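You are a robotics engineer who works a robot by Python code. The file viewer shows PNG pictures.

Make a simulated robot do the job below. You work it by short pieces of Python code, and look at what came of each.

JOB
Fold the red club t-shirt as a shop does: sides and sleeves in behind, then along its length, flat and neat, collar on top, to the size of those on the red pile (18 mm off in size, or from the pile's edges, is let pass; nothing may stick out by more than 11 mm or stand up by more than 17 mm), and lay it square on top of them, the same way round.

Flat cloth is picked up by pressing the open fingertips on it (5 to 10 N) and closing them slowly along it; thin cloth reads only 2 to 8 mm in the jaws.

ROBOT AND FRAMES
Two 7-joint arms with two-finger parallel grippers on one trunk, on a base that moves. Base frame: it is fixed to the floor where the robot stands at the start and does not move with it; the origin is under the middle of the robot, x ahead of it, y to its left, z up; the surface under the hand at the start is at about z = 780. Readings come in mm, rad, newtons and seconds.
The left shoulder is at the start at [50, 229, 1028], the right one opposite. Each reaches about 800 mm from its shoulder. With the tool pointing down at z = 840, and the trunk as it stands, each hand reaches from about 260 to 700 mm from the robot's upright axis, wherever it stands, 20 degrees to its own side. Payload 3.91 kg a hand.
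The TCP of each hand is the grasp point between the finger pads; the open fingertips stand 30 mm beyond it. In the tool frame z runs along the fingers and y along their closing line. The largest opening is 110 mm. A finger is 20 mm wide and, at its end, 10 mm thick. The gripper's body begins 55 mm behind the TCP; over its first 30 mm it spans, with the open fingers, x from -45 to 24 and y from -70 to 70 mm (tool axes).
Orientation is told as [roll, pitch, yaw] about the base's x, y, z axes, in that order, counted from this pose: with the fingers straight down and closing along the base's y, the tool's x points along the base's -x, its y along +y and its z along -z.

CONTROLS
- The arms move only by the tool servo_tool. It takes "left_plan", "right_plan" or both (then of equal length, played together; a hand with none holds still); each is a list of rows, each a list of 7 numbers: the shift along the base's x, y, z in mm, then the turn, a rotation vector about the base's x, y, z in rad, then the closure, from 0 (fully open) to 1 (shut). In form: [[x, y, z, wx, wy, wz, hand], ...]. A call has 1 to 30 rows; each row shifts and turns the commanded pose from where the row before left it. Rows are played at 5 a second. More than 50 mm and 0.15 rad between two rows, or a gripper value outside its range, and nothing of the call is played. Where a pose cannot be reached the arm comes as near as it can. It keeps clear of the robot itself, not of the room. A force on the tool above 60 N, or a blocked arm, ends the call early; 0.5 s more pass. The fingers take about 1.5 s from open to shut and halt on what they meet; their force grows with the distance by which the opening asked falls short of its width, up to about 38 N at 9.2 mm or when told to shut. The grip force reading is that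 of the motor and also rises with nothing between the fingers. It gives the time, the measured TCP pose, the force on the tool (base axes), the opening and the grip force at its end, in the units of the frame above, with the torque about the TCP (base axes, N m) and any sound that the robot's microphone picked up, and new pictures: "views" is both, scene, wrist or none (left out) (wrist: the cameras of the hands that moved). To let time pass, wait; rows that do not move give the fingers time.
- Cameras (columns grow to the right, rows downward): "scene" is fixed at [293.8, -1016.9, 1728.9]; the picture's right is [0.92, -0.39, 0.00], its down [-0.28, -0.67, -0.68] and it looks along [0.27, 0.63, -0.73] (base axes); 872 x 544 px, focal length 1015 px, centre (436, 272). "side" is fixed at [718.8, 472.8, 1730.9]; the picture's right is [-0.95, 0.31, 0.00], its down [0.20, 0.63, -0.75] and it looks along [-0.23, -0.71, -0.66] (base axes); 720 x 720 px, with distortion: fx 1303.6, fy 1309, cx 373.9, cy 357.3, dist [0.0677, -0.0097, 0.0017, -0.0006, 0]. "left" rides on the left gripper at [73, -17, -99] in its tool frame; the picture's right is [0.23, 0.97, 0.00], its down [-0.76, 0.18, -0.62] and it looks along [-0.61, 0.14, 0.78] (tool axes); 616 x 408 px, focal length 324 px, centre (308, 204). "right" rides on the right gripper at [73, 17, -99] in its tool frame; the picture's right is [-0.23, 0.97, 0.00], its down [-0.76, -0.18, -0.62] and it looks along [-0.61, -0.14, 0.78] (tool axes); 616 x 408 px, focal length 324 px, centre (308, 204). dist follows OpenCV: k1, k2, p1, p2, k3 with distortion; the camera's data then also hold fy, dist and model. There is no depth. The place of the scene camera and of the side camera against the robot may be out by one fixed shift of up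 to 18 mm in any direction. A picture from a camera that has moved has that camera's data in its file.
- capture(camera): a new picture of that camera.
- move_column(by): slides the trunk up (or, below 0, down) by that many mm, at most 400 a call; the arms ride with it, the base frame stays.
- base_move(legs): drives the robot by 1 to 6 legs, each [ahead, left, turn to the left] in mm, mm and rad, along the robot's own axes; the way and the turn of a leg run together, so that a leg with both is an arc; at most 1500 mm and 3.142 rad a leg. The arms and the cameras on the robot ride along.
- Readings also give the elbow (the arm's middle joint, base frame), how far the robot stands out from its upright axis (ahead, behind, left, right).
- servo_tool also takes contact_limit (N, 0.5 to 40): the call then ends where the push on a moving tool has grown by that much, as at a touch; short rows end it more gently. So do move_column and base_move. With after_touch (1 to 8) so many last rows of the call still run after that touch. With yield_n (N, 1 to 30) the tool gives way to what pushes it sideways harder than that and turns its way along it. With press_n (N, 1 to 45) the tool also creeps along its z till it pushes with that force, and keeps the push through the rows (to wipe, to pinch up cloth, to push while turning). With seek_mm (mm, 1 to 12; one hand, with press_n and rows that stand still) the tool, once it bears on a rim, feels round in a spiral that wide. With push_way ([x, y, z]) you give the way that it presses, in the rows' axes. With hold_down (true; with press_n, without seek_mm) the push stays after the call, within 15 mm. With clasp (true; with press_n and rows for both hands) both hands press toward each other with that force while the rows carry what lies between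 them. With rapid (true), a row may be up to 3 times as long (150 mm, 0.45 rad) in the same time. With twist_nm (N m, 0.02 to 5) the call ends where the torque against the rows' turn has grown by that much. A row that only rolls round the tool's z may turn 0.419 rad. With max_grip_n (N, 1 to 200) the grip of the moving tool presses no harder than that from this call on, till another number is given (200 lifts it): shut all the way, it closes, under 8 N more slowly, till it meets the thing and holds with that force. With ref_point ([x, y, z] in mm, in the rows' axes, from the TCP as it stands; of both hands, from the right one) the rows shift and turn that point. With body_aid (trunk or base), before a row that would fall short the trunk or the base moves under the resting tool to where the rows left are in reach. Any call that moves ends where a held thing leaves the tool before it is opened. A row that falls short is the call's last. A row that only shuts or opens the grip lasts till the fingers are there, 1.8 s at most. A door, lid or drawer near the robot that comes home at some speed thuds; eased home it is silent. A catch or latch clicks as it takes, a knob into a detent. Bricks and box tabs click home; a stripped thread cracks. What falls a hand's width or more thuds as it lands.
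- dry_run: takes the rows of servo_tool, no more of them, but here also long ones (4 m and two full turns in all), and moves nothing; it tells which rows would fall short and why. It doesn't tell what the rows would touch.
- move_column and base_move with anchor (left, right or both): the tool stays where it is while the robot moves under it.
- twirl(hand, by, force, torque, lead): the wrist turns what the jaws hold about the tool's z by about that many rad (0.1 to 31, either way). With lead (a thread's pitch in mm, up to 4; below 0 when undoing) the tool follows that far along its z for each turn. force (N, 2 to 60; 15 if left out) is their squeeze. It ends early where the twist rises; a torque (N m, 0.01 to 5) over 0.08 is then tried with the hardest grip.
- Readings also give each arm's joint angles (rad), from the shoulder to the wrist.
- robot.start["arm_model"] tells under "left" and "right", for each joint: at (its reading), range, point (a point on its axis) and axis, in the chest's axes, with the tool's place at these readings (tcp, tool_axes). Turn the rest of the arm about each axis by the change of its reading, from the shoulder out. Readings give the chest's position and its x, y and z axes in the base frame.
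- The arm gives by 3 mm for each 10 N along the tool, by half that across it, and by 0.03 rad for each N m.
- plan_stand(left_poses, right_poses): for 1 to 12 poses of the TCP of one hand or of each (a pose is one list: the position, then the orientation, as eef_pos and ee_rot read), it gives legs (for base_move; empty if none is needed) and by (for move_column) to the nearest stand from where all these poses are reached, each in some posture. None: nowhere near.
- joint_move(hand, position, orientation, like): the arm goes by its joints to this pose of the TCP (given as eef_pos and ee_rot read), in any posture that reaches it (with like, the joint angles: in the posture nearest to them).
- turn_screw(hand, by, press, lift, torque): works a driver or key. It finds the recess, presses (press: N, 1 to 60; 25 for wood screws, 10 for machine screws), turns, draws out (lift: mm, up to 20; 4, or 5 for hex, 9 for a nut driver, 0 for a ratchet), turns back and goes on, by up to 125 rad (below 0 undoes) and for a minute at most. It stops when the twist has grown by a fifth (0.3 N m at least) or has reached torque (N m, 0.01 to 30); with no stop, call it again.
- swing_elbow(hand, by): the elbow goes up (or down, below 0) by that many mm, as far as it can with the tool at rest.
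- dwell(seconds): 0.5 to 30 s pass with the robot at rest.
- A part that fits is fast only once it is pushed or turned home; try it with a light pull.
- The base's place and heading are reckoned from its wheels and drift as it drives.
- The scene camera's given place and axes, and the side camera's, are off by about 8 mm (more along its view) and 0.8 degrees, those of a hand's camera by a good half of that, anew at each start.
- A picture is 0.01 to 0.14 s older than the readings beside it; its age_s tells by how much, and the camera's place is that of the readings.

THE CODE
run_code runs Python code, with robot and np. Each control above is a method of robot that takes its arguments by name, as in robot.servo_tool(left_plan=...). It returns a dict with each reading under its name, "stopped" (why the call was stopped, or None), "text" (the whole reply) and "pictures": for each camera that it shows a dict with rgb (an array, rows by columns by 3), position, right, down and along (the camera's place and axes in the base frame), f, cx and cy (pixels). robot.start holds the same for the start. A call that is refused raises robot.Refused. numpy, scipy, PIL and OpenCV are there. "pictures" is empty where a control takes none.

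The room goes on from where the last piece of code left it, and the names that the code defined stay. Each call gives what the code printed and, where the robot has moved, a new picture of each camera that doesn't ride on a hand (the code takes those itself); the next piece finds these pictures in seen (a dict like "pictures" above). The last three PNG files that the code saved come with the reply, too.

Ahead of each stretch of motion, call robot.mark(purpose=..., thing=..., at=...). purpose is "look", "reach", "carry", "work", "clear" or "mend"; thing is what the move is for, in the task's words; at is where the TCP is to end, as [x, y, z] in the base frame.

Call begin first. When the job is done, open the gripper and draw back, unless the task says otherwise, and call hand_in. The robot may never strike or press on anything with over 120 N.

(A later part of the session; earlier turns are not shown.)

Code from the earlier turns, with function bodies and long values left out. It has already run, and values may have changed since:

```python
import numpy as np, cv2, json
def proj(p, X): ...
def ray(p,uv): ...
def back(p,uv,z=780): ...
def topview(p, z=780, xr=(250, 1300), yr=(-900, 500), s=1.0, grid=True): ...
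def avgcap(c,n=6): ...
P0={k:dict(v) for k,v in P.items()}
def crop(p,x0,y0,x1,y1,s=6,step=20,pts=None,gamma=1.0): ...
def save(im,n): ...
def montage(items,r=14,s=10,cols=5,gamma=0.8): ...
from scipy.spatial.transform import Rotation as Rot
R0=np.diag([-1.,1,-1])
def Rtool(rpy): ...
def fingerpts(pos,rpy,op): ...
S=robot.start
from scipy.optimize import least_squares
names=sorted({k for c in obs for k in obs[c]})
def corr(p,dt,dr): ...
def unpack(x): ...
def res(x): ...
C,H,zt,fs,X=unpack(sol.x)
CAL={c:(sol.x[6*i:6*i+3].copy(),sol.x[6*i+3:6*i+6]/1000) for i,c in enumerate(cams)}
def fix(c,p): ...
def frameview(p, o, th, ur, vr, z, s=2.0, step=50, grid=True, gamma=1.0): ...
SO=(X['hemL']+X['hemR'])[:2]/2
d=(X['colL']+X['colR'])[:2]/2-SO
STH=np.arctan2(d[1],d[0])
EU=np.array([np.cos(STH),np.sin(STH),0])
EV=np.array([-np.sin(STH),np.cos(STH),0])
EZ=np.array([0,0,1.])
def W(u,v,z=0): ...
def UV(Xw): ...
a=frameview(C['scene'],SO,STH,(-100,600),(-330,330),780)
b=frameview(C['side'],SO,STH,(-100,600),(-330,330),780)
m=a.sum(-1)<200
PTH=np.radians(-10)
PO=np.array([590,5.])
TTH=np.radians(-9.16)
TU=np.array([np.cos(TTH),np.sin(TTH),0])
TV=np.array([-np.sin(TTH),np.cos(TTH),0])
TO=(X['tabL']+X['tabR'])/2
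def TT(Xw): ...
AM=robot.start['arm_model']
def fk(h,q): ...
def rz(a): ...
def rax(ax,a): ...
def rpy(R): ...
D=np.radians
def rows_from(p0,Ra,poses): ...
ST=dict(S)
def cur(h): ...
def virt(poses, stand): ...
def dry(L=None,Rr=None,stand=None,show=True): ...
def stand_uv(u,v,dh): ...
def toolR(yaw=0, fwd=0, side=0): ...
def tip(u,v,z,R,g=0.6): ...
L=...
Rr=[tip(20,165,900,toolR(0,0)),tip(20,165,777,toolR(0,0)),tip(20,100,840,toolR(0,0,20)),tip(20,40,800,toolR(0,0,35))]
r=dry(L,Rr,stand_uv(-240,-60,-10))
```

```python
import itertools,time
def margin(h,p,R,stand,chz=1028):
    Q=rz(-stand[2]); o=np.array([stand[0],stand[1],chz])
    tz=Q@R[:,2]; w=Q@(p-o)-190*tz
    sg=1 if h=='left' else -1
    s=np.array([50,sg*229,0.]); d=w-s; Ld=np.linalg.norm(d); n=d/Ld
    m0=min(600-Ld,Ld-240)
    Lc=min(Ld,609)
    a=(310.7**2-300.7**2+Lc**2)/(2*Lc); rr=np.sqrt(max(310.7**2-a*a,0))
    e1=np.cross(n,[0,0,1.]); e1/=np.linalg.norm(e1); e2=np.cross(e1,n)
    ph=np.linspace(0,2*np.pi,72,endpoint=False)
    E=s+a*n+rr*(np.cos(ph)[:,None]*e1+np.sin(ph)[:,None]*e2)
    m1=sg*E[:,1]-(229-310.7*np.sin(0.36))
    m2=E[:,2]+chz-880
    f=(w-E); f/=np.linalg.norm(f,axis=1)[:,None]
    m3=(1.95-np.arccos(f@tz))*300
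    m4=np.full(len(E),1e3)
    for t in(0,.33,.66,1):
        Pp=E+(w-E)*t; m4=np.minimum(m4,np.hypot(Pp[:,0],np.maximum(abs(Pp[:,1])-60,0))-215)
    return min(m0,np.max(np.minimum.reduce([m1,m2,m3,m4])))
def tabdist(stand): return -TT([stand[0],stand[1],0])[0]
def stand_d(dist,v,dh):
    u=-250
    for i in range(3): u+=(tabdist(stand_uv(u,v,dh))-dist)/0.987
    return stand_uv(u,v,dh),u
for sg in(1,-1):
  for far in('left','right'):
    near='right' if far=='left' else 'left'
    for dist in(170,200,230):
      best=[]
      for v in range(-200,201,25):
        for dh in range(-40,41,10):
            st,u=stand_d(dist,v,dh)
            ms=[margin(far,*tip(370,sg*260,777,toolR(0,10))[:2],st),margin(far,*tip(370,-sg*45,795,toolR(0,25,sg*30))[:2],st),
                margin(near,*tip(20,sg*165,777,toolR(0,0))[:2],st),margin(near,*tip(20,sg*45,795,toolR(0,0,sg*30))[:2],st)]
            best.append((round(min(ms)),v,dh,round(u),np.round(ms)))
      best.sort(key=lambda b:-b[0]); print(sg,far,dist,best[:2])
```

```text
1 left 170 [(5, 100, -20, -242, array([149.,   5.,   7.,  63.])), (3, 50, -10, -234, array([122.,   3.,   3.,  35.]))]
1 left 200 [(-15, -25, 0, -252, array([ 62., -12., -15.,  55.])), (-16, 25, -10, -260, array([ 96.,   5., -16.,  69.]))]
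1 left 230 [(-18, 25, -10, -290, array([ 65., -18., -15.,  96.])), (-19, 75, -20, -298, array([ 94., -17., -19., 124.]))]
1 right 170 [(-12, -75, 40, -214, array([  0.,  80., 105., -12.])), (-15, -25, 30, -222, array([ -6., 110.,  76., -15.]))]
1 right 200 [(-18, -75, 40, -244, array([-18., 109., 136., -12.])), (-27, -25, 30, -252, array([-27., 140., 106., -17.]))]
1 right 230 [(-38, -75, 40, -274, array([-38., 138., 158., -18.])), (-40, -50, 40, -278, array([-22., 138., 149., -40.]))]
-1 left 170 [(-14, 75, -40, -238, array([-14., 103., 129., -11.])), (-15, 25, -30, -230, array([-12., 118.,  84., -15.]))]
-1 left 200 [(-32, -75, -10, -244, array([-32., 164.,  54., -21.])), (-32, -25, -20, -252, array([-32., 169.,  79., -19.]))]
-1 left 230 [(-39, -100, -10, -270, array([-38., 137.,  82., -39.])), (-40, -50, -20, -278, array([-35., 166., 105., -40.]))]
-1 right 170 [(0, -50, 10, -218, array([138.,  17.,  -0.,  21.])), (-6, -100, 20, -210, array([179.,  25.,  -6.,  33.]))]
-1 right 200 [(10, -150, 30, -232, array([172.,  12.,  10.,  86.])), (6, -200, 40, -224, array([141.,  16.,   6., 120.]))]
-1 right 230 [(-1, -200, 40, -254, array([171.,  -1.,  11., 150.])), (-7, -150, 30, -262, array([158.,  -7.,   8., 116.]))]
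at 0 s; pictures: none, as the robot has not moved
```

```python
for z in(720,780,840):
  for yaw in (90,):
    R=rz(D(yaw))@R0
    ps=[(np.array([330,-150,z+60.]),R,0.9)]+[(np.array([x,-20,z]),R,0.9) for x in range(320,100,-20)]
    print(z,yaw); dry(None,ps)
print(robot.plan_stand(right_poses=[[*W(470,-75,807),*rpy(toolR())]],left_poses=[[*W(470,75,807),*rpy(toolR())]])['text'])
print(robot.plan_stand(right_poses=[[*W(370,-75,807),*rpy(toolR())]],left_poses=[[*W(370,75,807),*rpy(toolR())]])['text'])
print(robot.plan_stand(right_poses=[[*W(270,-75,807),*rpy(toolR())]],left_poses=[[*W(270,75,807),*rpy(toolR())]])['text'])
```

```text
720 90
right hand would fall short: row 2, 3, 4, 5, 6, 7, 8, 9, 10, 11, 12 (row 2: joint 1, 2 at its end (1 is at the shoulder); short by 125.0 mm and 0.0 rad; no clear posture reaches the last pose from here; it does with the base -71.0 mm ahead and 71.0 to the left; with body_aid the robot looks for a place from which the rows are in reach)
780 90
right hand would fall short: row 2, 3, 4, 5, 6, 7, 8, 9, 10, 11, 12 (row 2: joint 1, 2 at its end (1 is at the shoulder); short by 97.0 mm and 0.0 rad; no clear posture reaches the last pose from here; it does with the base -100.0 mm ahead and 0.0 to the left; with body_aid the robot looks for a place from which the rows are in reach)
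840 90
right hand would fall short: row 2, 3, 4, 5, 6, 7, 8, 9, 10, 11, 12 (row 2: the arm would meet the other arm; short by 127.0 mm and 0.0 rad; no clear posture reaches the last pose from here; it does with the base -100.0 mm ahead and 0.0 to the left; with body_aid the robot looks for a place from which the rows are in reach)
legs: None
by: None
legs: [[225.0, -375.0, 0.0], [0.0, 0.0, -0.262]]
by: 0.0
legs: [[225.0, -375.0, 0.0]]
by: 0.0
at 0 s; pictures: scene, side
```

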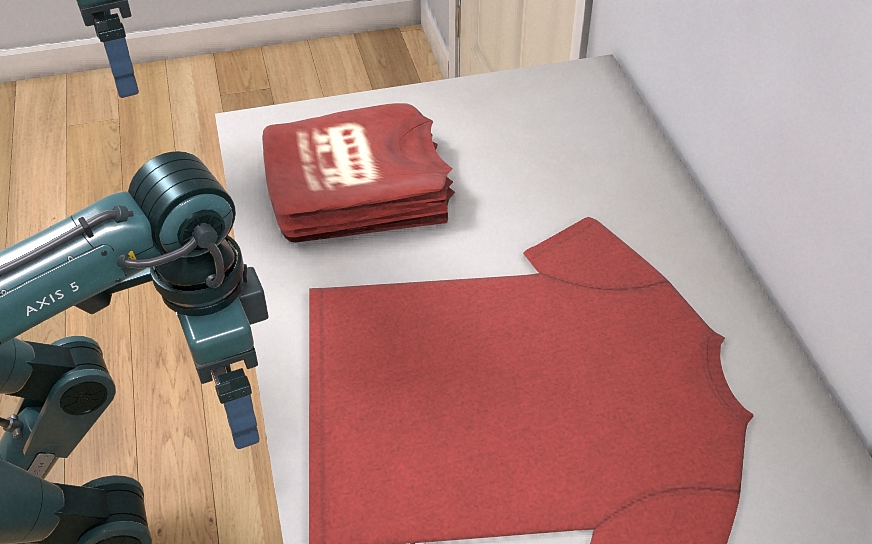

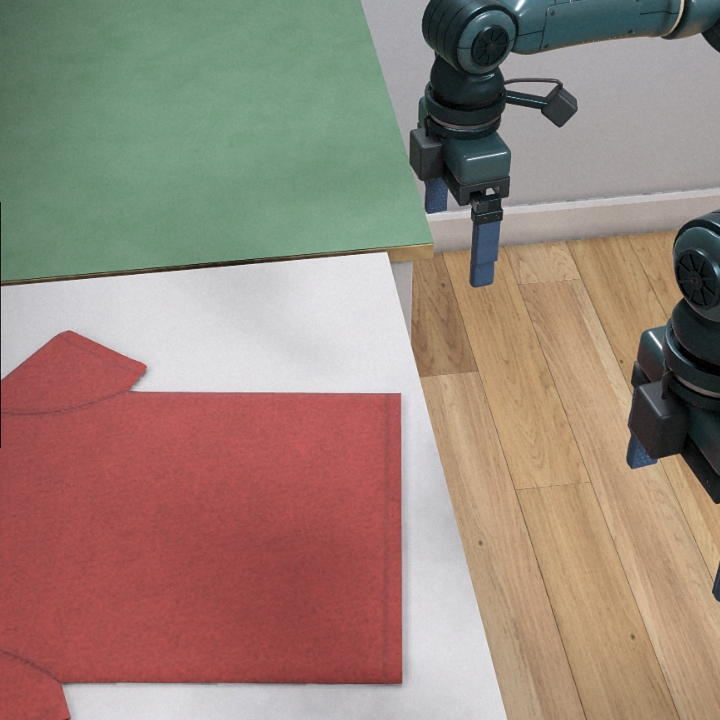

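```python
t0=time.time()
for v in(-150,0,150,300):
    for u in(380,410,440):
        r=robot.plan_stand(right_poses=[[*W(u,v-90,807),*rpy(toolR())]],left_poses=[[*W(u,v+90,807),*rpy(toolR())]])
        if r['legs'] is None: print(u,v,None); continue
        lg=np.sum(r['legs'],0) if len(r['legs']) else np.zeros(3)
        st=(2.3+lg[0],4+lg[1],lg[2]); print(u,v,r['legs'],r['by'],round(tabdist(st)))
print(time.time()-t0)
```

```text
380 -150 [[225.0, -375.0, 0.0], [0.0, 0.0, -0.262]] 0.0 153
410 -150 None
440 -150 None
380 0 [[225.0, -375.0, 0.0], [0.0, 0.0, -0.262]] 0.0 153
410 0 None
440 0 None
380 150 None
410 150 None
440 150 None
380 300 None
410 300 None
440 300 None
1.8388805389404297
at 0 s; pictures: scene, side
```

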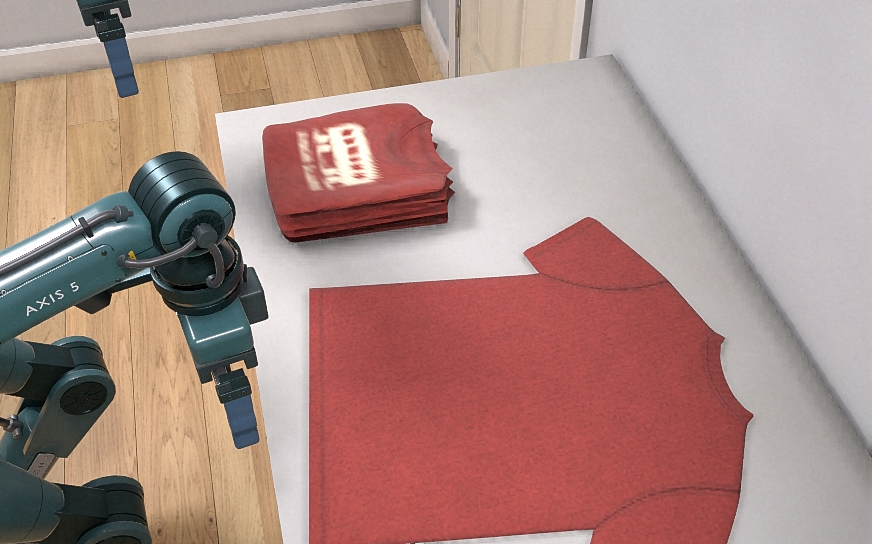

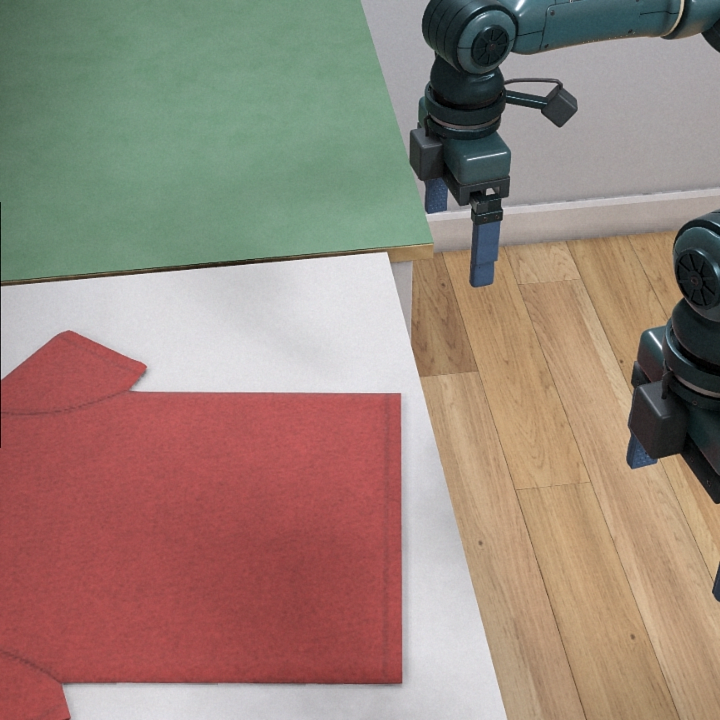

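```python
for y in(-300,-150,0):
    for x in(780,820,860,900,940):
        r=robot.plan_stand(right_poses=[[x,y-200,807,0,0,0]],left_poses=[[x,y+200,807,0,0,0]])
        if r['legs'] is None: print(x,y,None); continue
        lg=np.sum(r['legs'],0) if len(r['legs']) else np.zeros(3)
        st=(2.3+lg[0],4+lg[1],lg[2]); print(x,y,r['legs'],r['by'],round(tabdist(st)),TT([st[0],st[1],0])[1].round())
```

```text
780 -300 [[225.0, -300.0, 0.0]] 0.0 165 -66.0
820 -300 [[225.0, -300.0, 0.0]] 0.0 165 -66.0
860 -300 None
900 -300 None
940 -300 None
780 -150 [[225.0, -150.0, 0.0]] 0.0 189 82.0
820 -150 [[225.0, -150.0, 0.0]] 0.0 189 82.0
860 -150 None
900 -150 None
940 -150 None
780 0 [[225.0, 0.0, 0.0]] 0.0 213 230.0
820 0 [[225.0, 0.0, 0.0]] 0.0 213 230.0
860 0 [[675.0, 525.0, 0.0], [0.0, 0.0, -0.524]] 0.0 -148 820.0
900 0 [[750.0, 525.0, 0.0], [0.0, 0.0, -0.524]] 0.0 -222 832.0
940 0 [[750.0, 525.0, 0.0], [0.0, 0.0, -0.524]] 0.0 -222 832.0
at 0 s; pictures: scene, side
```

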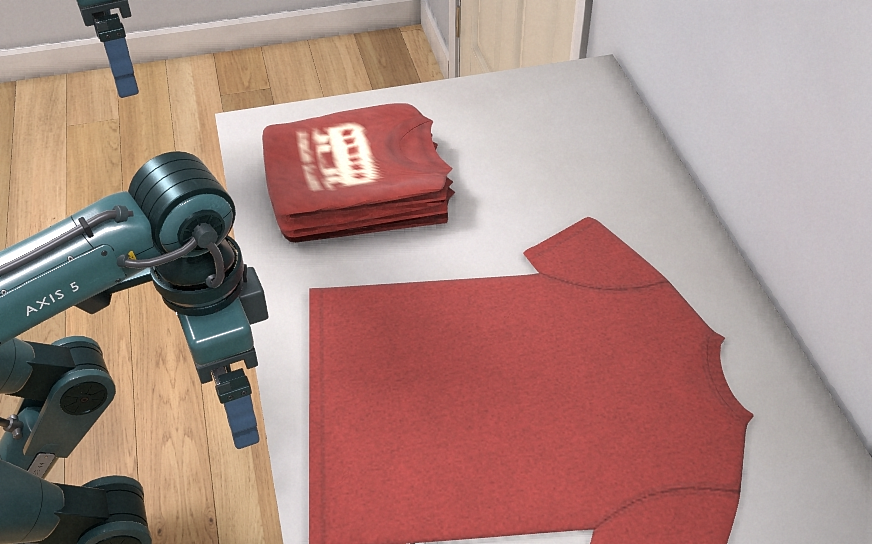

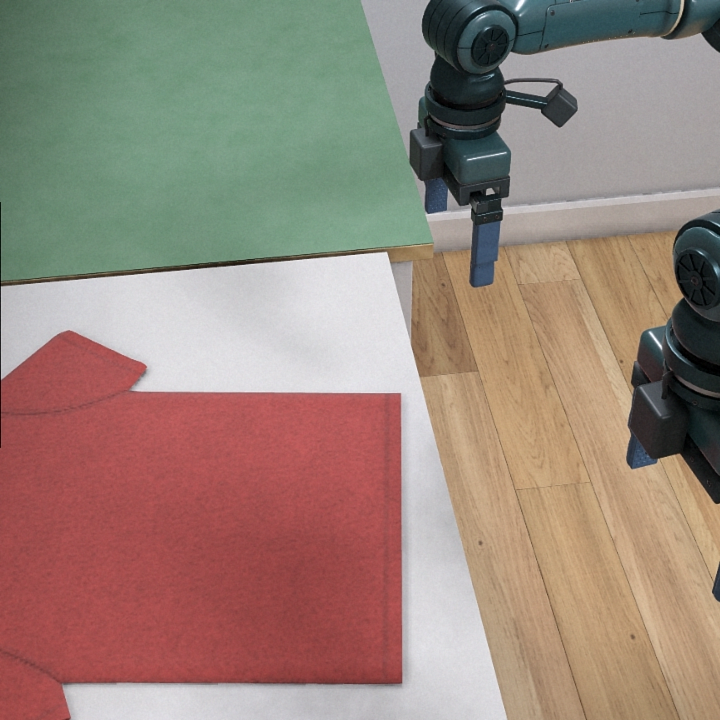

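```python
def ms_fold(sg,st,f0=10,f1=25,sl=15):
    far,near=('left','right') if sg>0 else ('right','left')
    return [margin(far,*tip(372,sg*250,777,toolR(0,f0))[:2],st),margin(far,*tip(372,-sg*40,787,toolR(0,f1,sg*sl))[:2],st),margin(far,*tip(372,-sg*80,790,toolR(0,f1+5,sg*sl))[:2],st),
                margin(near,*tip(18,sg*160,777,toolR(0,0))[:2],st),margin(near,*tip(18,sg*15,790,toolR(0,0,sg*sl))[:2],st)]
for dist in(165,180):
    b1=[];b2=[];b3=[]
    for v in range(-150,151,25):
        for dh in range(-30,31,5):
            st,u=stand_d(dist,v,dh)
            m1=ms_fold(1,st); m2=ms_fold(-1,st)
            b1.append((round(min(m1)),v,dh,round(u),np.round(m1))); b2.append((round(min(m2)),v,dh,round(u),np.round(m2))); b3.append((round(min(m1+m2)),v,dh,round(u),np.round(m1+m2)))
    for b in(b1,b2,b3):
        b.sort(key=lambda b:-b[0]); print(dist); [print('   ',x) for x in b[:4]]
```

```text
165
    (16, 150, -30, -244, array([172.,  45.,  26.,  16.,  96.]))
    (14, 125, -25, -240, array([162.,  46.,  28.,  14.,  77.]))
    (11, 100, -20, -236, array([151.,  46.,  30.,  11.,  61.]))
    (11, 100, -15, -236, array([132.,  27.,  11.,  24.,  42.]))
165
    (4, -50, 5, -213, array([122.,  40.,   4.,  16.,   6.]))
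    (4, 0, 0, -221, array([94., 46., 18.,  4., 24.]))
    (3, -75, 10, -209, array([143.,  45.,  19.,   3.,   8.]))
    (3, -50, 10, -213, array([141.,  59.,  45.,   3.,  24.]))
165
    (4, 0, 0, -221, array([94., 46., 18.,  4., 24., 94., 46., 18.,  4., 24.]))
    (2, -25, 5, -217, array([ 77.,  38.,   7.,   3.,  17., 118.,  53.,  33.,   2.,  24.]))
    (1, 25, -5, -225, array([110.,  47.,  29.,   5.,  31.,  69.,  32.,   1.,   6.,  25.]))
    (-3, -50, 10, -213, array([ 58.,  25.,  -3.,   4.,  13., 141.,  59.,  45.,   3.,  24.]))
180
    (14, 150, -30, -260, array([157.,  35.,  17.,  14., 111.]))
    (13, 125, -25, -256, array([147.,  35.,  18.,  13.,  92.]))
    (12, 100, -20, -252, array([136.,  36.,  20.,  12.,  75.]))
    (10, 75, -15, -248, array([124.,  36.,  21.,  10.,  62.]))
180
    (10, -75, 10, -224, array([128.,  34.,  10.,  18.,  21.]))
    (7, -100, 15, -220, array([149.,  38.,  22.,   7.,  27.]))
    (7, -75, 15, -224, array([147.,  53.,  38.,   7.,  40.]))
    (7, 0, 0, -236, array([79., 33.,  7.,  8., 38.]))
180
    (7, 0, 0, -236, array([79., 33.,  7.,  8., 38., 79., 33.,  7.,  8., 38.]))
    (-4, -25, 5, -232, array([ 62.,  27.,  -4.,   9.,  32., 103.,  41.,  25.,   6.,  36.]))
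    (-9, -125, 20, -216, array([  1.,  12.,  -9.,  -7.,  33., 168.,  42.,  24.,  -1.,  34.]))
    (-11, -100, 15, -220, array([ 23.,  27.,   3., -11.,  30., 149.,  38.,  22.,   7.,  27.]))
at 0 s; pictures: none, as the robot has not moved
```

```python
st,u=stand_d(175,0,0); print(st,u)
for yaw in(-179,0):
    print('yaw',yaw,'near role')
    L=[tip(120,0,980,toolR(yaw/2)),tip(60,-100,900,toolR(yaw)),tip(18,-160,830,toolR(yaw)),tip(18,-160,772,toolR(yaw)),tip(18,-100,820,toolR(yaw,0,-8)),tip(18,-55,787,toolR(yaw,0,-15)),tip(18,-15,790,toolR(yaw,0,-15)),tip(18,20,850,toolR(yaw,0,-15))]
    dry(L,None,st)
    print('far role')
    L=[tip(200,100,980,toolR(yaw/2)),tip(372,250,850,toolR(yaw,0)),tip(372,250,772,toolR(yaw,0)),tip(372,100,890,toolR(yaw,15,8)),tip(372,-40,787,toolR(yaw,25,15)),tip(372,-80,790,toolR(yaw,30,15)),tip(350,-80,850,toolR(yaw,30,15))]
    dry(L,None,st)
```

```text
(np.float64(222.55372023158253), np.float64(-262.9582509639038), np.float64(-0.31793615908664724)) -230.65580417939074
yaw -179 near role
left hand would fall short: row 2, 3, 4, 5, 6, 7, 8 (row 2: joint 6, 7 at its end (1 is at the shoulder); short by 141.0 mm and 1.588 rad; another posture of the arm reaches the last pose; with body_aid the robot looks for a place from which the rows are in reach)
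far role
left hand would fall short: row 1, 2, 3, 4, 5, 6, 7 (row 1: joint 6, 7 at its end (1 is at the shoulder); short by 41.0 mm and 0.349 rad; another posture of the arm reaches the last pose; with body_aid the robot looks for a place from which the rows are in reach)
yaw 0 near role
every row is in reach
far role
every row is in reach
at 0 s; pictures: scene, side
```

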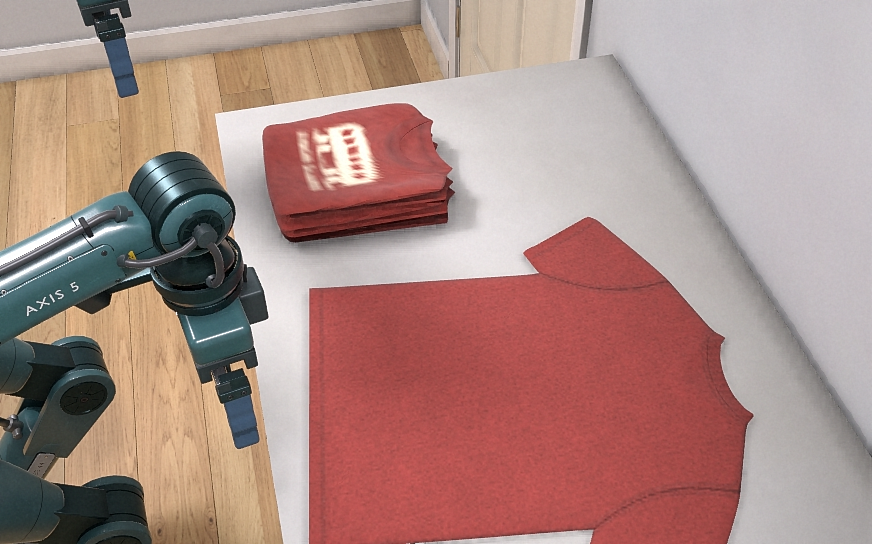

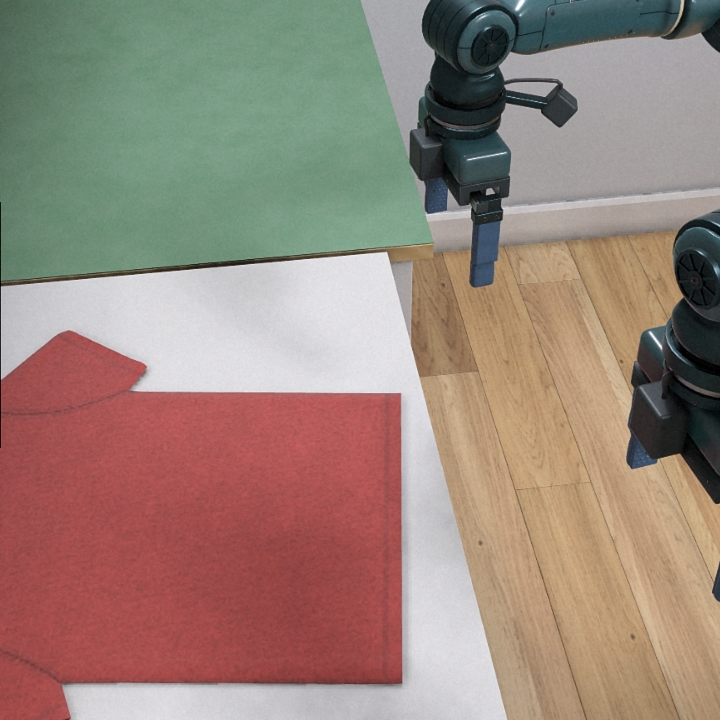

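```python
def ik(h,p,R,stand,q0,chz=1028,wreg=3.0,elbz=None):
    Q=rz(-stand[2]); pt=Q@(p-np.array([stand[0],stand[1],chz])); Rt=Q@R
    rg=np.array(AM[h]['range']); q0=np.array(q0,float)
    def f(q):
        pp,RR,pts=fk(h,q)
        r=[*(pp-pt),*(300*Rot.from_matrix(RR@Rt.T).as_rotvec()),*(wreg*(q-q0))]
        if elbz is not None: r.append(0.3*(pts[3][2]-elbz))
        return np.array(r)
    s=least_squares(f,np.clip(q0,rg[:,0]+1e-3,rg[:,1]-1e-3),bounds=(rg[:,0],rg[:,1]))
    return s.x,np.linalg.norm(s.fun[:6]),fk(h,s.x)[2][3]
np.set_printoptions(precision=2,suppress=True,linewidth=170)
rng=np.random.default_rng(0)
for h,pose in(('right',tip(30,140,900,toolR(0))),('right',tip(18,160,777,toolR(0))),('right',tip(372,-250,777,toolR(0))),('left',tip(372,250,777,toolR(0))),('left',tip(18,-160,777,toolR(0)))):
    rg=np.array(AM[h]['range']); sols=[]
    for i in range(14):
        q,e,el=ik(h,pose[0],pose[1],st,rng.uniform(rg[:,0],rg[:,1]),wreg=0.01,elbz=60)
        if e<2 and not any(np.abs(q-s).max()<0.3 for s in sols): sols.append(q); print(h,q,round(e,1),el.round())
    print()
```

```text
right [ 1.76 -0.2  -1.41  1.69  1.77 -1.66  1.92] 0.0 [ 344. -147.   60.]
right [ 1.76 -0.2  -1.41  1.69 -1.37  1.66 -1.22] 0.0 [ 344. -147.   60.]

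right [ 1.8  -0.32 -1.81  1.68  1.76 -1.25  1.94] 0.0 [ 332. -114.   60.]
right [ 1.8  -0.32 -1.81  1.68 -1.38  1.25 -1.21] 0.0 [ 332. -114.   60.]

right [ 1.82  0.43 -2.27  1.    2.11 -1.23  0.4 ] 0.0 [ 332. -344.   60.]
right [ 1.82 -0.36  2.25  1.   -2.11 -1.23 -0.47] 0.0 [ 340. -135.   60.]
right [ 1.82 -0.36  2.25  1.01  1.03  1.23  2.67] 0.0 [ 340. -135.   60.]
right [ 1.83  0.43 -2.27  1.01 -1.03  1.23 -2.75] 0.0 [ 332. -345.   60.]

left [ 1.82  0.43 -2.27  1.01  2.11 -1.23  0.4 ] 0.0 [332. 345.  60.]
left [ 1.82 -0.36  2.25  1.    1.03  1.23  2.67] 0.0 [340. 135.  60.]
left [ 1.82  0.43 -2.27  1.   -1.03  1.23 -2.75] 0.0 [332. 344.  60.]

left [ 1.8  -0.32 -1.81  1.68 -1.38  1.25 -1.21] 0.0 [332. 114.  60.]
left [ 1.8  -0.32 -1.81  1.68  1.76 -1.25  1.94] 0.0 [332. 114.  60.]
at 0 s; pictures: none, as the robot has not moved
```

```python
def upd(r,show=True):
    global ST
    for k,v in r.items():
        if k not in('pictures','text'): ST[k]=v
    if show: print(r['text'])
    return r
def leg_to(st):
    bx,by,bh=ST['robot x, y, heading']; th=st[2]-bh
    d=(rz(-bh)@np.array([st[0]-bx,st[1]-by,0]))[:2]
    if abs(th)>1e-4:
        V=np.array([[np.sin(th),-(1-np.cos(th))],[1-np.cos(th),np.sin(th)]])/th; d=np.linalg.solve(V,d)
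    return [float(d[0]),float(d[1]),float(th)]
ST1=st
lg=leg_to(ST1); print(lg)
robot.mark(purpose='reach',thing='red club t-shirt',at=[float(x) for x in W(372,251,807)])
r=upd(robot.base_move(legs=[lg]))
```

```text
[260.94099370691686, -229.55586037589805, -0.31693615908664724]
clock: 2.9
left_eef_pos: [543.0, -402.5, 1110.2]
left_ee_rot: [0.007, -0.009, -0.319]
left_ft_force: [0.3, 0.0, -0.4]
left_moment: [0.0, 0.04, 0.0]
left_opening: 110.1
left_grip_force: 0.1
left_joint angles: [2.374, 0.148, -1.655, 1.466, -0.794, 1.696, -1.806]
left_elbow: [551.9, -107.0, 1250.0]
right_eef_pos: [405.4, -808.3, 1033.5]
right_ee_rot: [-0.005, 0.0, -0.314]
right_ft_force: [0.1, -0.1, -0.2]
right_moment: [0.01, 0.01, 0.01]
right_opening: 110.1
right_grip_force: 0.1
right_joint angles: [0.105, 2.086, 0.096, 1.745, 2.11, -1.67, 0.19]
right_elbow: [112.1, -754.0, 1183.8]
trunk travel left (down, up): [-248.0, 255.0]
robot x, y, heading: [218.7, -262.8, -0.324]
stands out: [400.0, 300.0, 310.0, 560.0]
chest position: [218.8, -264.5, 1028.2]
chest axes: [[0.9487, -0.3161, -0.0001], [0.3161, 0.9487, 0.0001], [0.0, -0.0001, 1.0]]
at 3 s; pictures: scene, side
```

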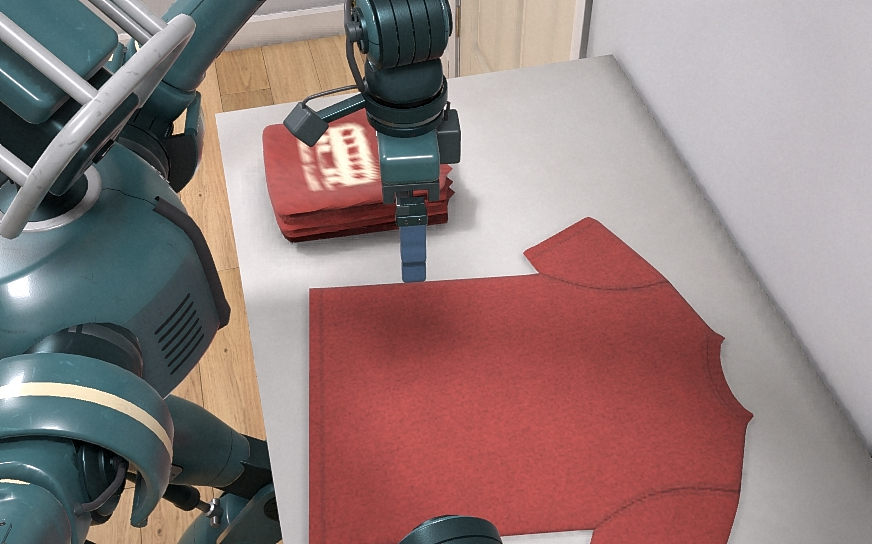

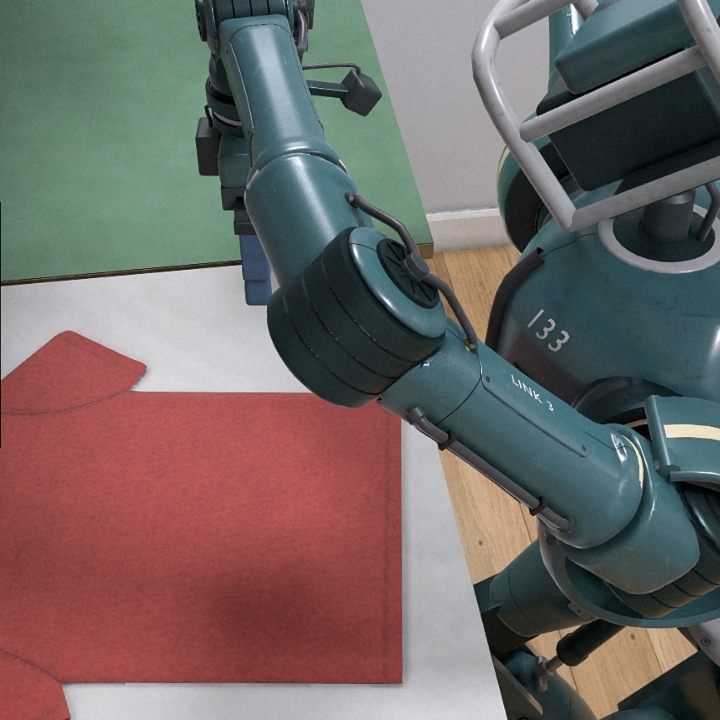

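```python
def caps(cs=('scene','side'),n=4): return {c:fix(c,avgcap(c,n)) for c in cs}
Q=caps(('scene','side','left','right'))
def handcam(h,p):
    # apply the calibration found at the start, in tool axes
    Rs=Rtool(S[h+'_ee_rot']); Rn=Rtool(ST[h+'_ee_rot']); M=Rn@Rs.T
    return corr(p,M@CAL[h][0],M@CAL[h][1])
def fpts(h,op=None):
    p,R=cur(h); op=ST[h+'_opening'] if op is None else op
    return np.array([p+R@np.array([xx,sg*yy,29.7]) for sg in(-1,1) for yy in(op/2+1,op/2+11) for xx in(-9.7,9.7)])
fl=fpts('left')
print(proj(Q['scene'],fl),proj(Q['side'],fl))
save(np.hstack([crop(Q['scene'],385,240,445,300,10,10,proj(Q['scene'],fl)),crop(Q['side'],230,260,290,320,10,10,proj(Q['side'],fl))]),'a.png')
L=handcam('left',Q['left']); Rr=handcam('right',Q['right'])
pts=np.array([X[n] for n in names if n[0] in 'hpsct'])
save(np.vstack([crop(L,0,0,616,320,2,40,proj(L,pts)),crop(Rr,0,0,616,320,2,40,proj(Rr,pts))]),'b.png')
```

```text
[[422.27 274.45]
 [400.23 275.97]
 [423.14 282.81]
 [400.93 284.36]
 [413.4  188.72]
 [393.09 190.03]
 [412.68 181.72]
 [392.51 183.02]] [[259.61 212.87]
 [281.86 213.22]
 [260.51 206.31]
 [282.62 206.66]
 [248.62 292.71]
 [272.65 293.08]
 [247.55 300.46]
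 [271.76 300.83]]
at 3 s; pictures: a.png, b.png
```

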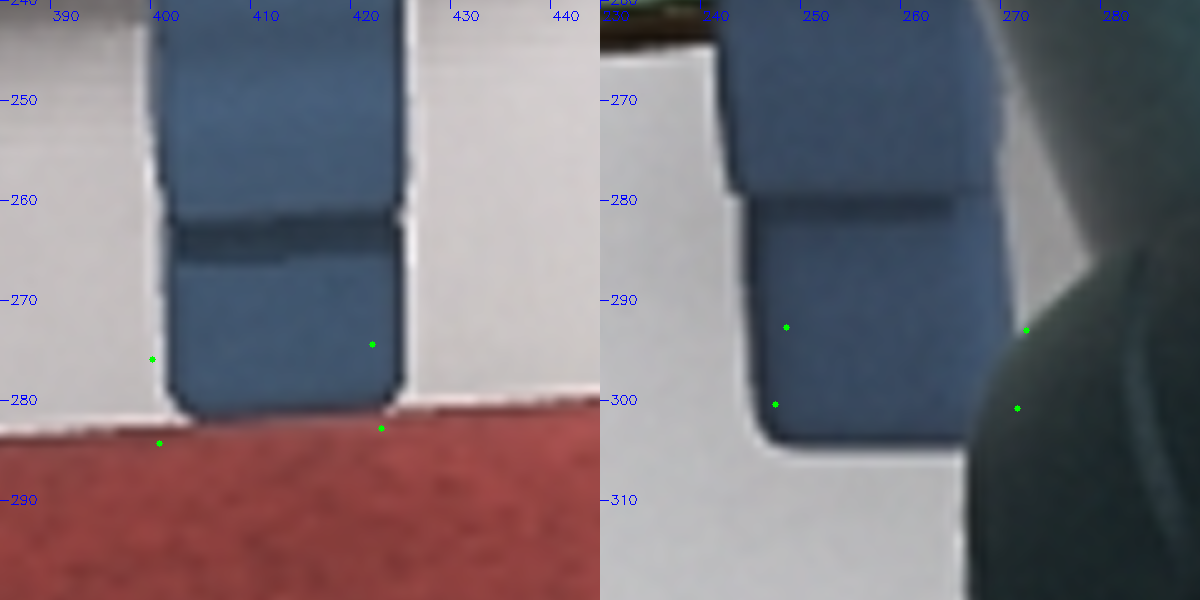

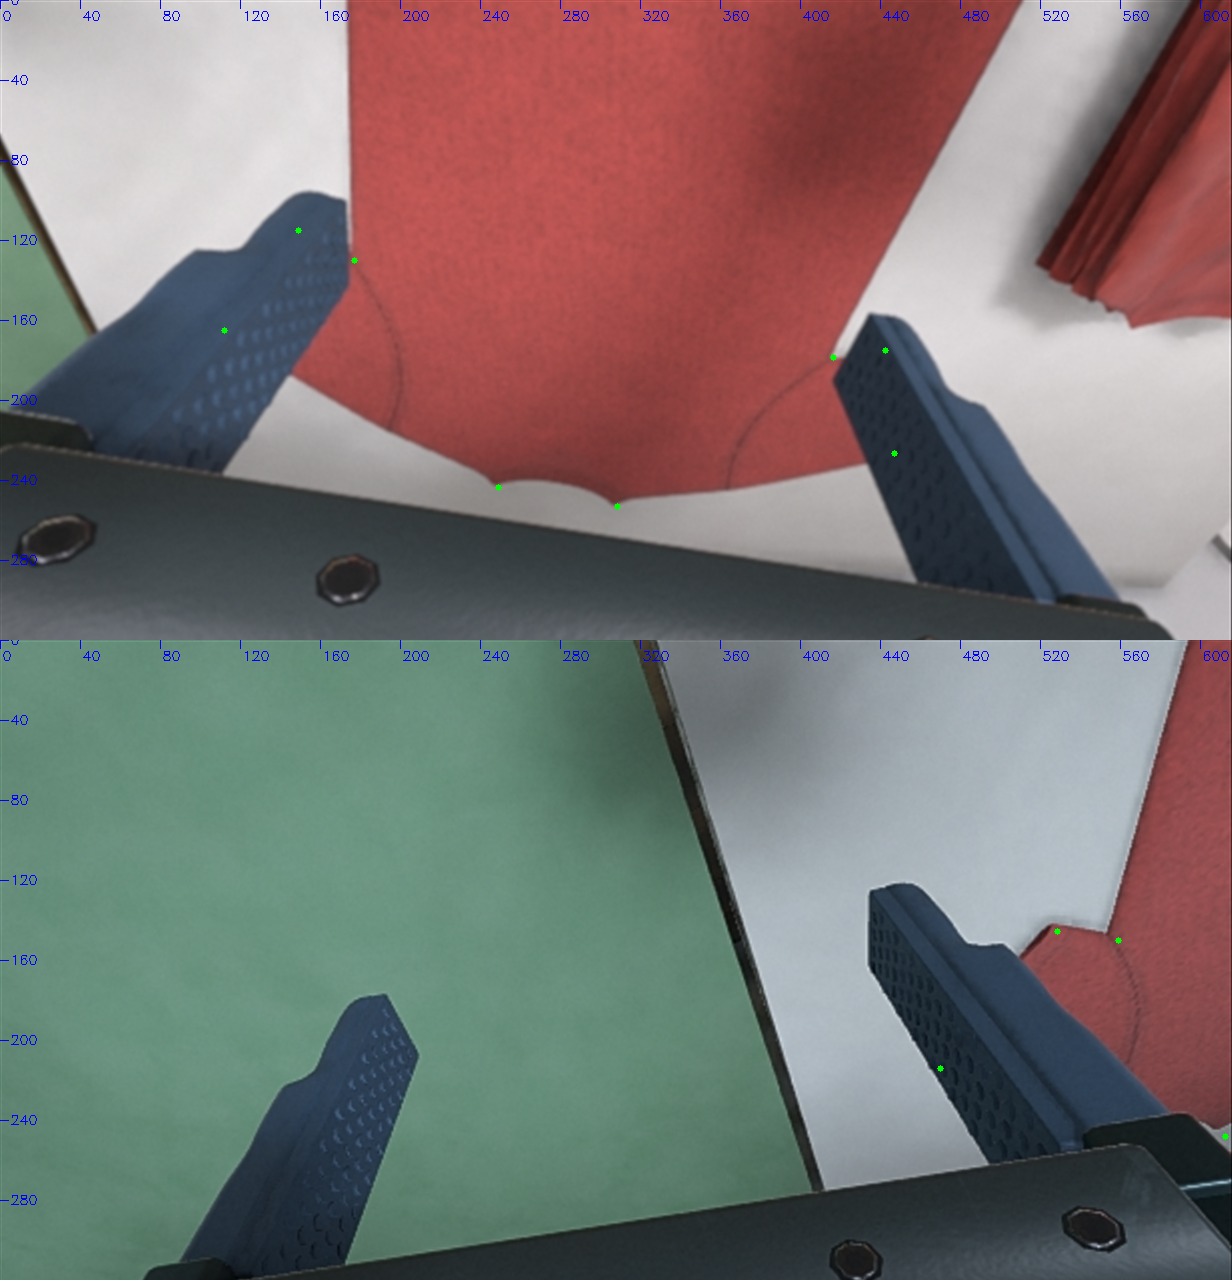

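```python
from scipy.spatial.transform import Slerp
from scipy.interpolate import PchipInterpolator
def G(op): return float(np.clip(1-op/110.,0,1))
def spline(h,wps,n,ease=True,start=None):
    p0,Ra=cur(h) if start is None else start[:2]
    g0=GC[h] if start is None else start[2]
    Ps=np.array([p0]+[w[0] for w in wps]); Rs=Rot.from_matrix([Ra]+[w[1] for w in wps]); gs=np.array([g0]+[w[2] for w in wps])
    ang=[(Rs[i+1]*Rs[i].inv()).magnitude() for i in range(len(wps))]
    seg=np.maximum(np.maximum(np.linalg.norm(np.diff(Ps,axis=0),axis=1),np.array(ang)*333),1e-3)
    s=np.r_[0,np.cumsum(seg)]; s/=s[-1]
    t=np.arange(1,n+1)/n
    if ease: t=0.5*t+0.5*(3*t**2-2*t**3)
    t=np.clip(t,0,1)
    Pi=PchipInterpolator(s,Ps)(t); Ri=Slerp(s,Rs)(t).as_matrix(); gi=np.interp(t,s,gs)
    return [(Pi[i],Ri[i],gi[i]) for i in range(n)]
GC={'left':0.,'right':0.}
def play(L=None,Rr=None,check=True,show=True,**kw):
    plans={}
    for h,ps in(('left',L),('right',Rr)):
        if ps is None: continue
        rows=rows_from(*cur(h),ps); a=np.array(rows)
        assert kw.get('rapid') or (np.linalg.norm(a[:,:3],axis=1).max()<=50 and np.linalg.norm(a[:,3:6],axis=1).max()<=0.15),(h,np.linalg.norm(a[:,:3],axis=1).max(),np.linalg.norm(a[:,3:6],axis=1).max())
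        plans[h+'_plan']=rows
    if check:
        d=robot.dry_run(**plans)
        if 'every row is in reach' not in d['text']: print(d['text']); raise RuntimeError('dry run')
    r=robot.servo_tool(**plans,**kw)
    for h,ps in(('left',L),('right',Rr)):
        if ps is not None: GC[h]=ps[-1][2]
    upd(r,False)
    if show: brief(r)
    return r
def tipuv(h): p,R=cur(h); return UV(p+30*R[:,2])
def brief(r=None):
    if r is not None:
        print('t',r.get('clock'),'stopped:',r.get('stopped'),{k:v for k,v in r.items() if k not in S and k not in('pictures','text')})
    for h in('left','right'):
        print('  ',h,'tip uvz',tipuv(h).round(1),'rot',np.degrees(ST[h+'_ee_rot']).round(1),'F',ST[h+'_ft_force'],'op',ST[h+'_opening'],'gf',ST[h+'_grip_force'],'q',np.round(ST[h+'_joint angles'],2))
def stand(): return tuple(ST['robot x, y, heading'])
pr=tip(18,150,870,toolR(0))
qR,e,el=ik('right',pr[0],pr[1],stand(),[1.8,-0.25,-1.5,1.69,1.77,-1.6,1.92],wreg=0.01,elbz=70); print(qR,e,el)
q0=np.array(ST['right_joint angles'])
for t in np.linspace(0,1,11):
    p,R,pts=fk('right',q0+(qR-q0)*t); Qm=rz(stand()[2]); o=np.array([*stand()[:2],1028])
    print(round(t,1),'tip',UV(o+Qm@(p+30*R[:,2])).round(),'elbow',UV(o+Qm@pts[3]).round(),'z',(R[:,2]))
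robot.mark(purpose='reach',thing='left sleeve of the red t-shirt',at=[float(x) for x in W(372,251,807)])
r=play(L=spline('left',[tip(290,170,960,toolR(0),G(50)),tip(372,251,815,toolR(0),G(32))],14),views='wrist')
```

```text
[ 1.81 -0.24 -1.53  1.69  1.8  -1.53  1.92] 4.195901353485142e-08 [ 337.84 -135.3    70.  ]
0.0 tip [ 112. -460. 1004.] elbow [-184. -499. 1184.] z [ 0. -0. -1.]
0.1 tip [ 113. -461.  955.] elbow [-191. -528. 1115.] z [ 0.04  0.21 -0.98]
0.2 tip [ 132. -429.  908.] elbow [-175. -540. 1046.] z [ 0.06  0.4  -0.92]
0.3 tip [ 160. -367.  875.] elbow [-136. -534.  986.] z [ 0.03  0.55 -0.83]
0.4 tip [ 186. -282.  863.] elbow [ -80. -510.  945.] z [-0.05  0.65 -0.76]
0.5 tip [ 199. -184.  871.] elbow [ -17. -471.  926.] z [-0.15  0.68 -0.72]
0.6 tip [191. -85. 889.] elbow [  43. -417.  932.] z [-0.25  0.64 -0.73]
0.7 tip [159.   5. 907.] elbow [  91. -353.  960.] z [-0.31  0.53 -0.79]
0.8 tip [112.  78. 913.] elbow [ 119. -283. 1003.] z [-0.3   0.38 -0.88]
0.9 tip [ 60. 126. 900.] elbow [ 123. -210. 1052.] z [-0.19  0.19 -0.96]
1.0 tip [ 18. 150. 870.] elbow [ 103. -138. 1098.] z [ 0. -0. -1.]
t 6.0 stopped: None {"left joints allow a turn about the tool's z of": [0.175, -5.76]}
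   left tip uvz [372.3 250.6 814.6] rot [ -0.2   0.3 -18.1] F [0.3, -0.1, -0.4] op 32.3 gf 0.1 q [ 1.76  0.5  -1.96  0.98 -1.26  1.42 -2.71]
   right tip uvz [ 113.7 -461.2 1003.7] rot [ -0.3   0.  -18. ] F [-0.1, -0.3, 0.1] op 110.1 gf 0.0 q [ 0.1   2.09  0.1   1.74  2.11 -1.67  0.19]
at 6 s; pictures: scene, side
```

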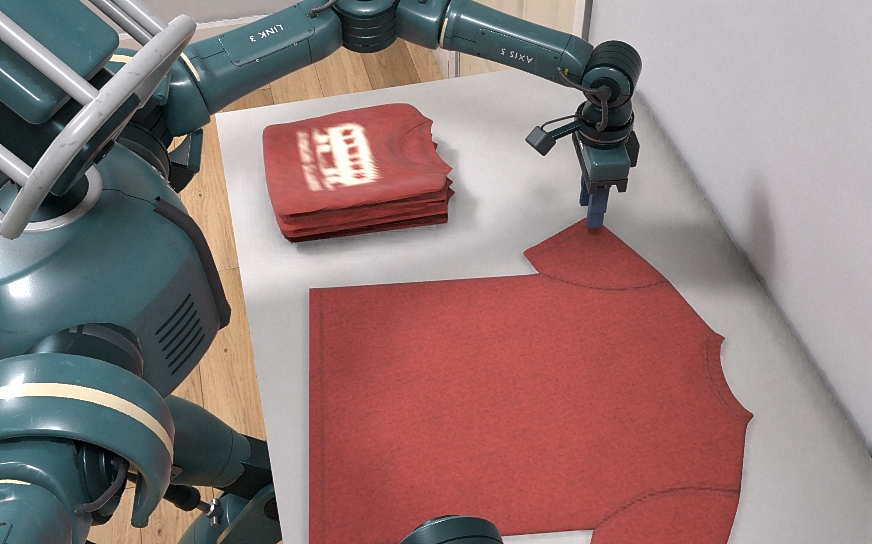

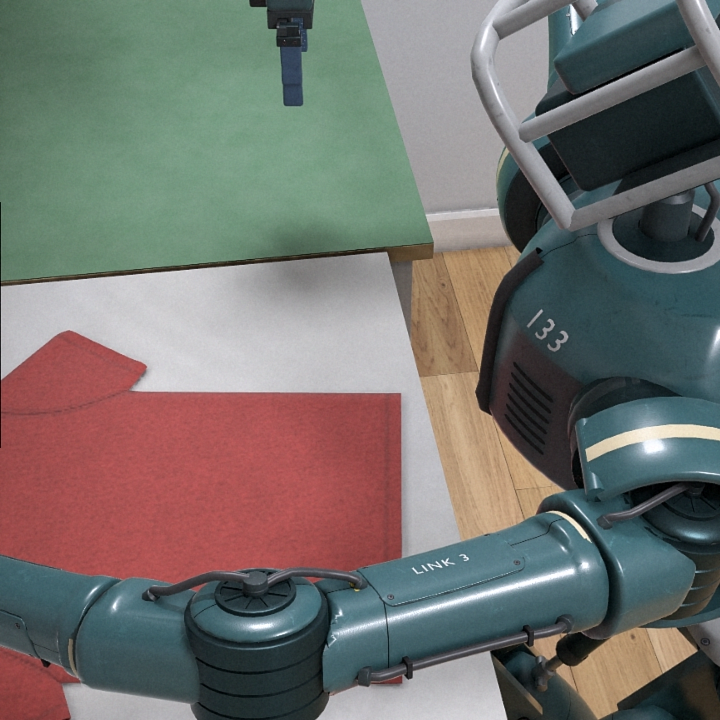

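```python
robot.mark(purpose='reach',thing='left hem corner of the red t-shirt',at=[float(x) for x in W(18,157,807)])
r=upd(robot.joint_move(hand='right',position=[float(x) for x in pr[0]],orientation=[float(x) for x in rpy(pr[1])],like=[float(x) for x in qR]),False); brief(r)
Q=caps(('scene','side','left','right'))
L=handcam('left',Q['left']); Rr=handcam('right',Q['right'])
outl=np.array([W(*UV(X[n])) for n in names if n[0] in 'hpsc'])
def foot(h,op,z=780):
    f=fpts(h,op); f[:,2]=z; return f
save(np.vstack([crop(L,0,0,616,320,2,40,np.r_[proj(L,outl),proj(L,foot('left',32))]),crop(Rr,0,0,616,320,2,40,np.r_[proj(Rr,outl),proj(Rr,foot('right',30))])]),'b.png')
save(np.hstack([frameview(L,SO,STH,(300,460),(170,330),780,4,20),frameview(Rr,SO,STH,(-40,120),(70,230),780,4,20)]),'a.png')
```

```text
t 10.9 stopped: None {}
   left tip uvz [372.2 250.6 814.9] rot [ -0.2   0.2 -18.1] F [0.2, 0.0, -0.2] op 32.3 gf 0.0 q [ 1.76  0.5  -1.96  0.99 -1.26  1.42 -2.71]
   right tip uvz [ 18.2 150.3 870.1] rot [  0.   -0.1 -18.3] F [0.1, -0.1, -0.3] op 110.1 gf 0.1 q [ 1.79 -0.25 -1.52  1.68  1.78 -1.55  1.93]
at 11 s; pictures: scene, side, b.png, a.png
```

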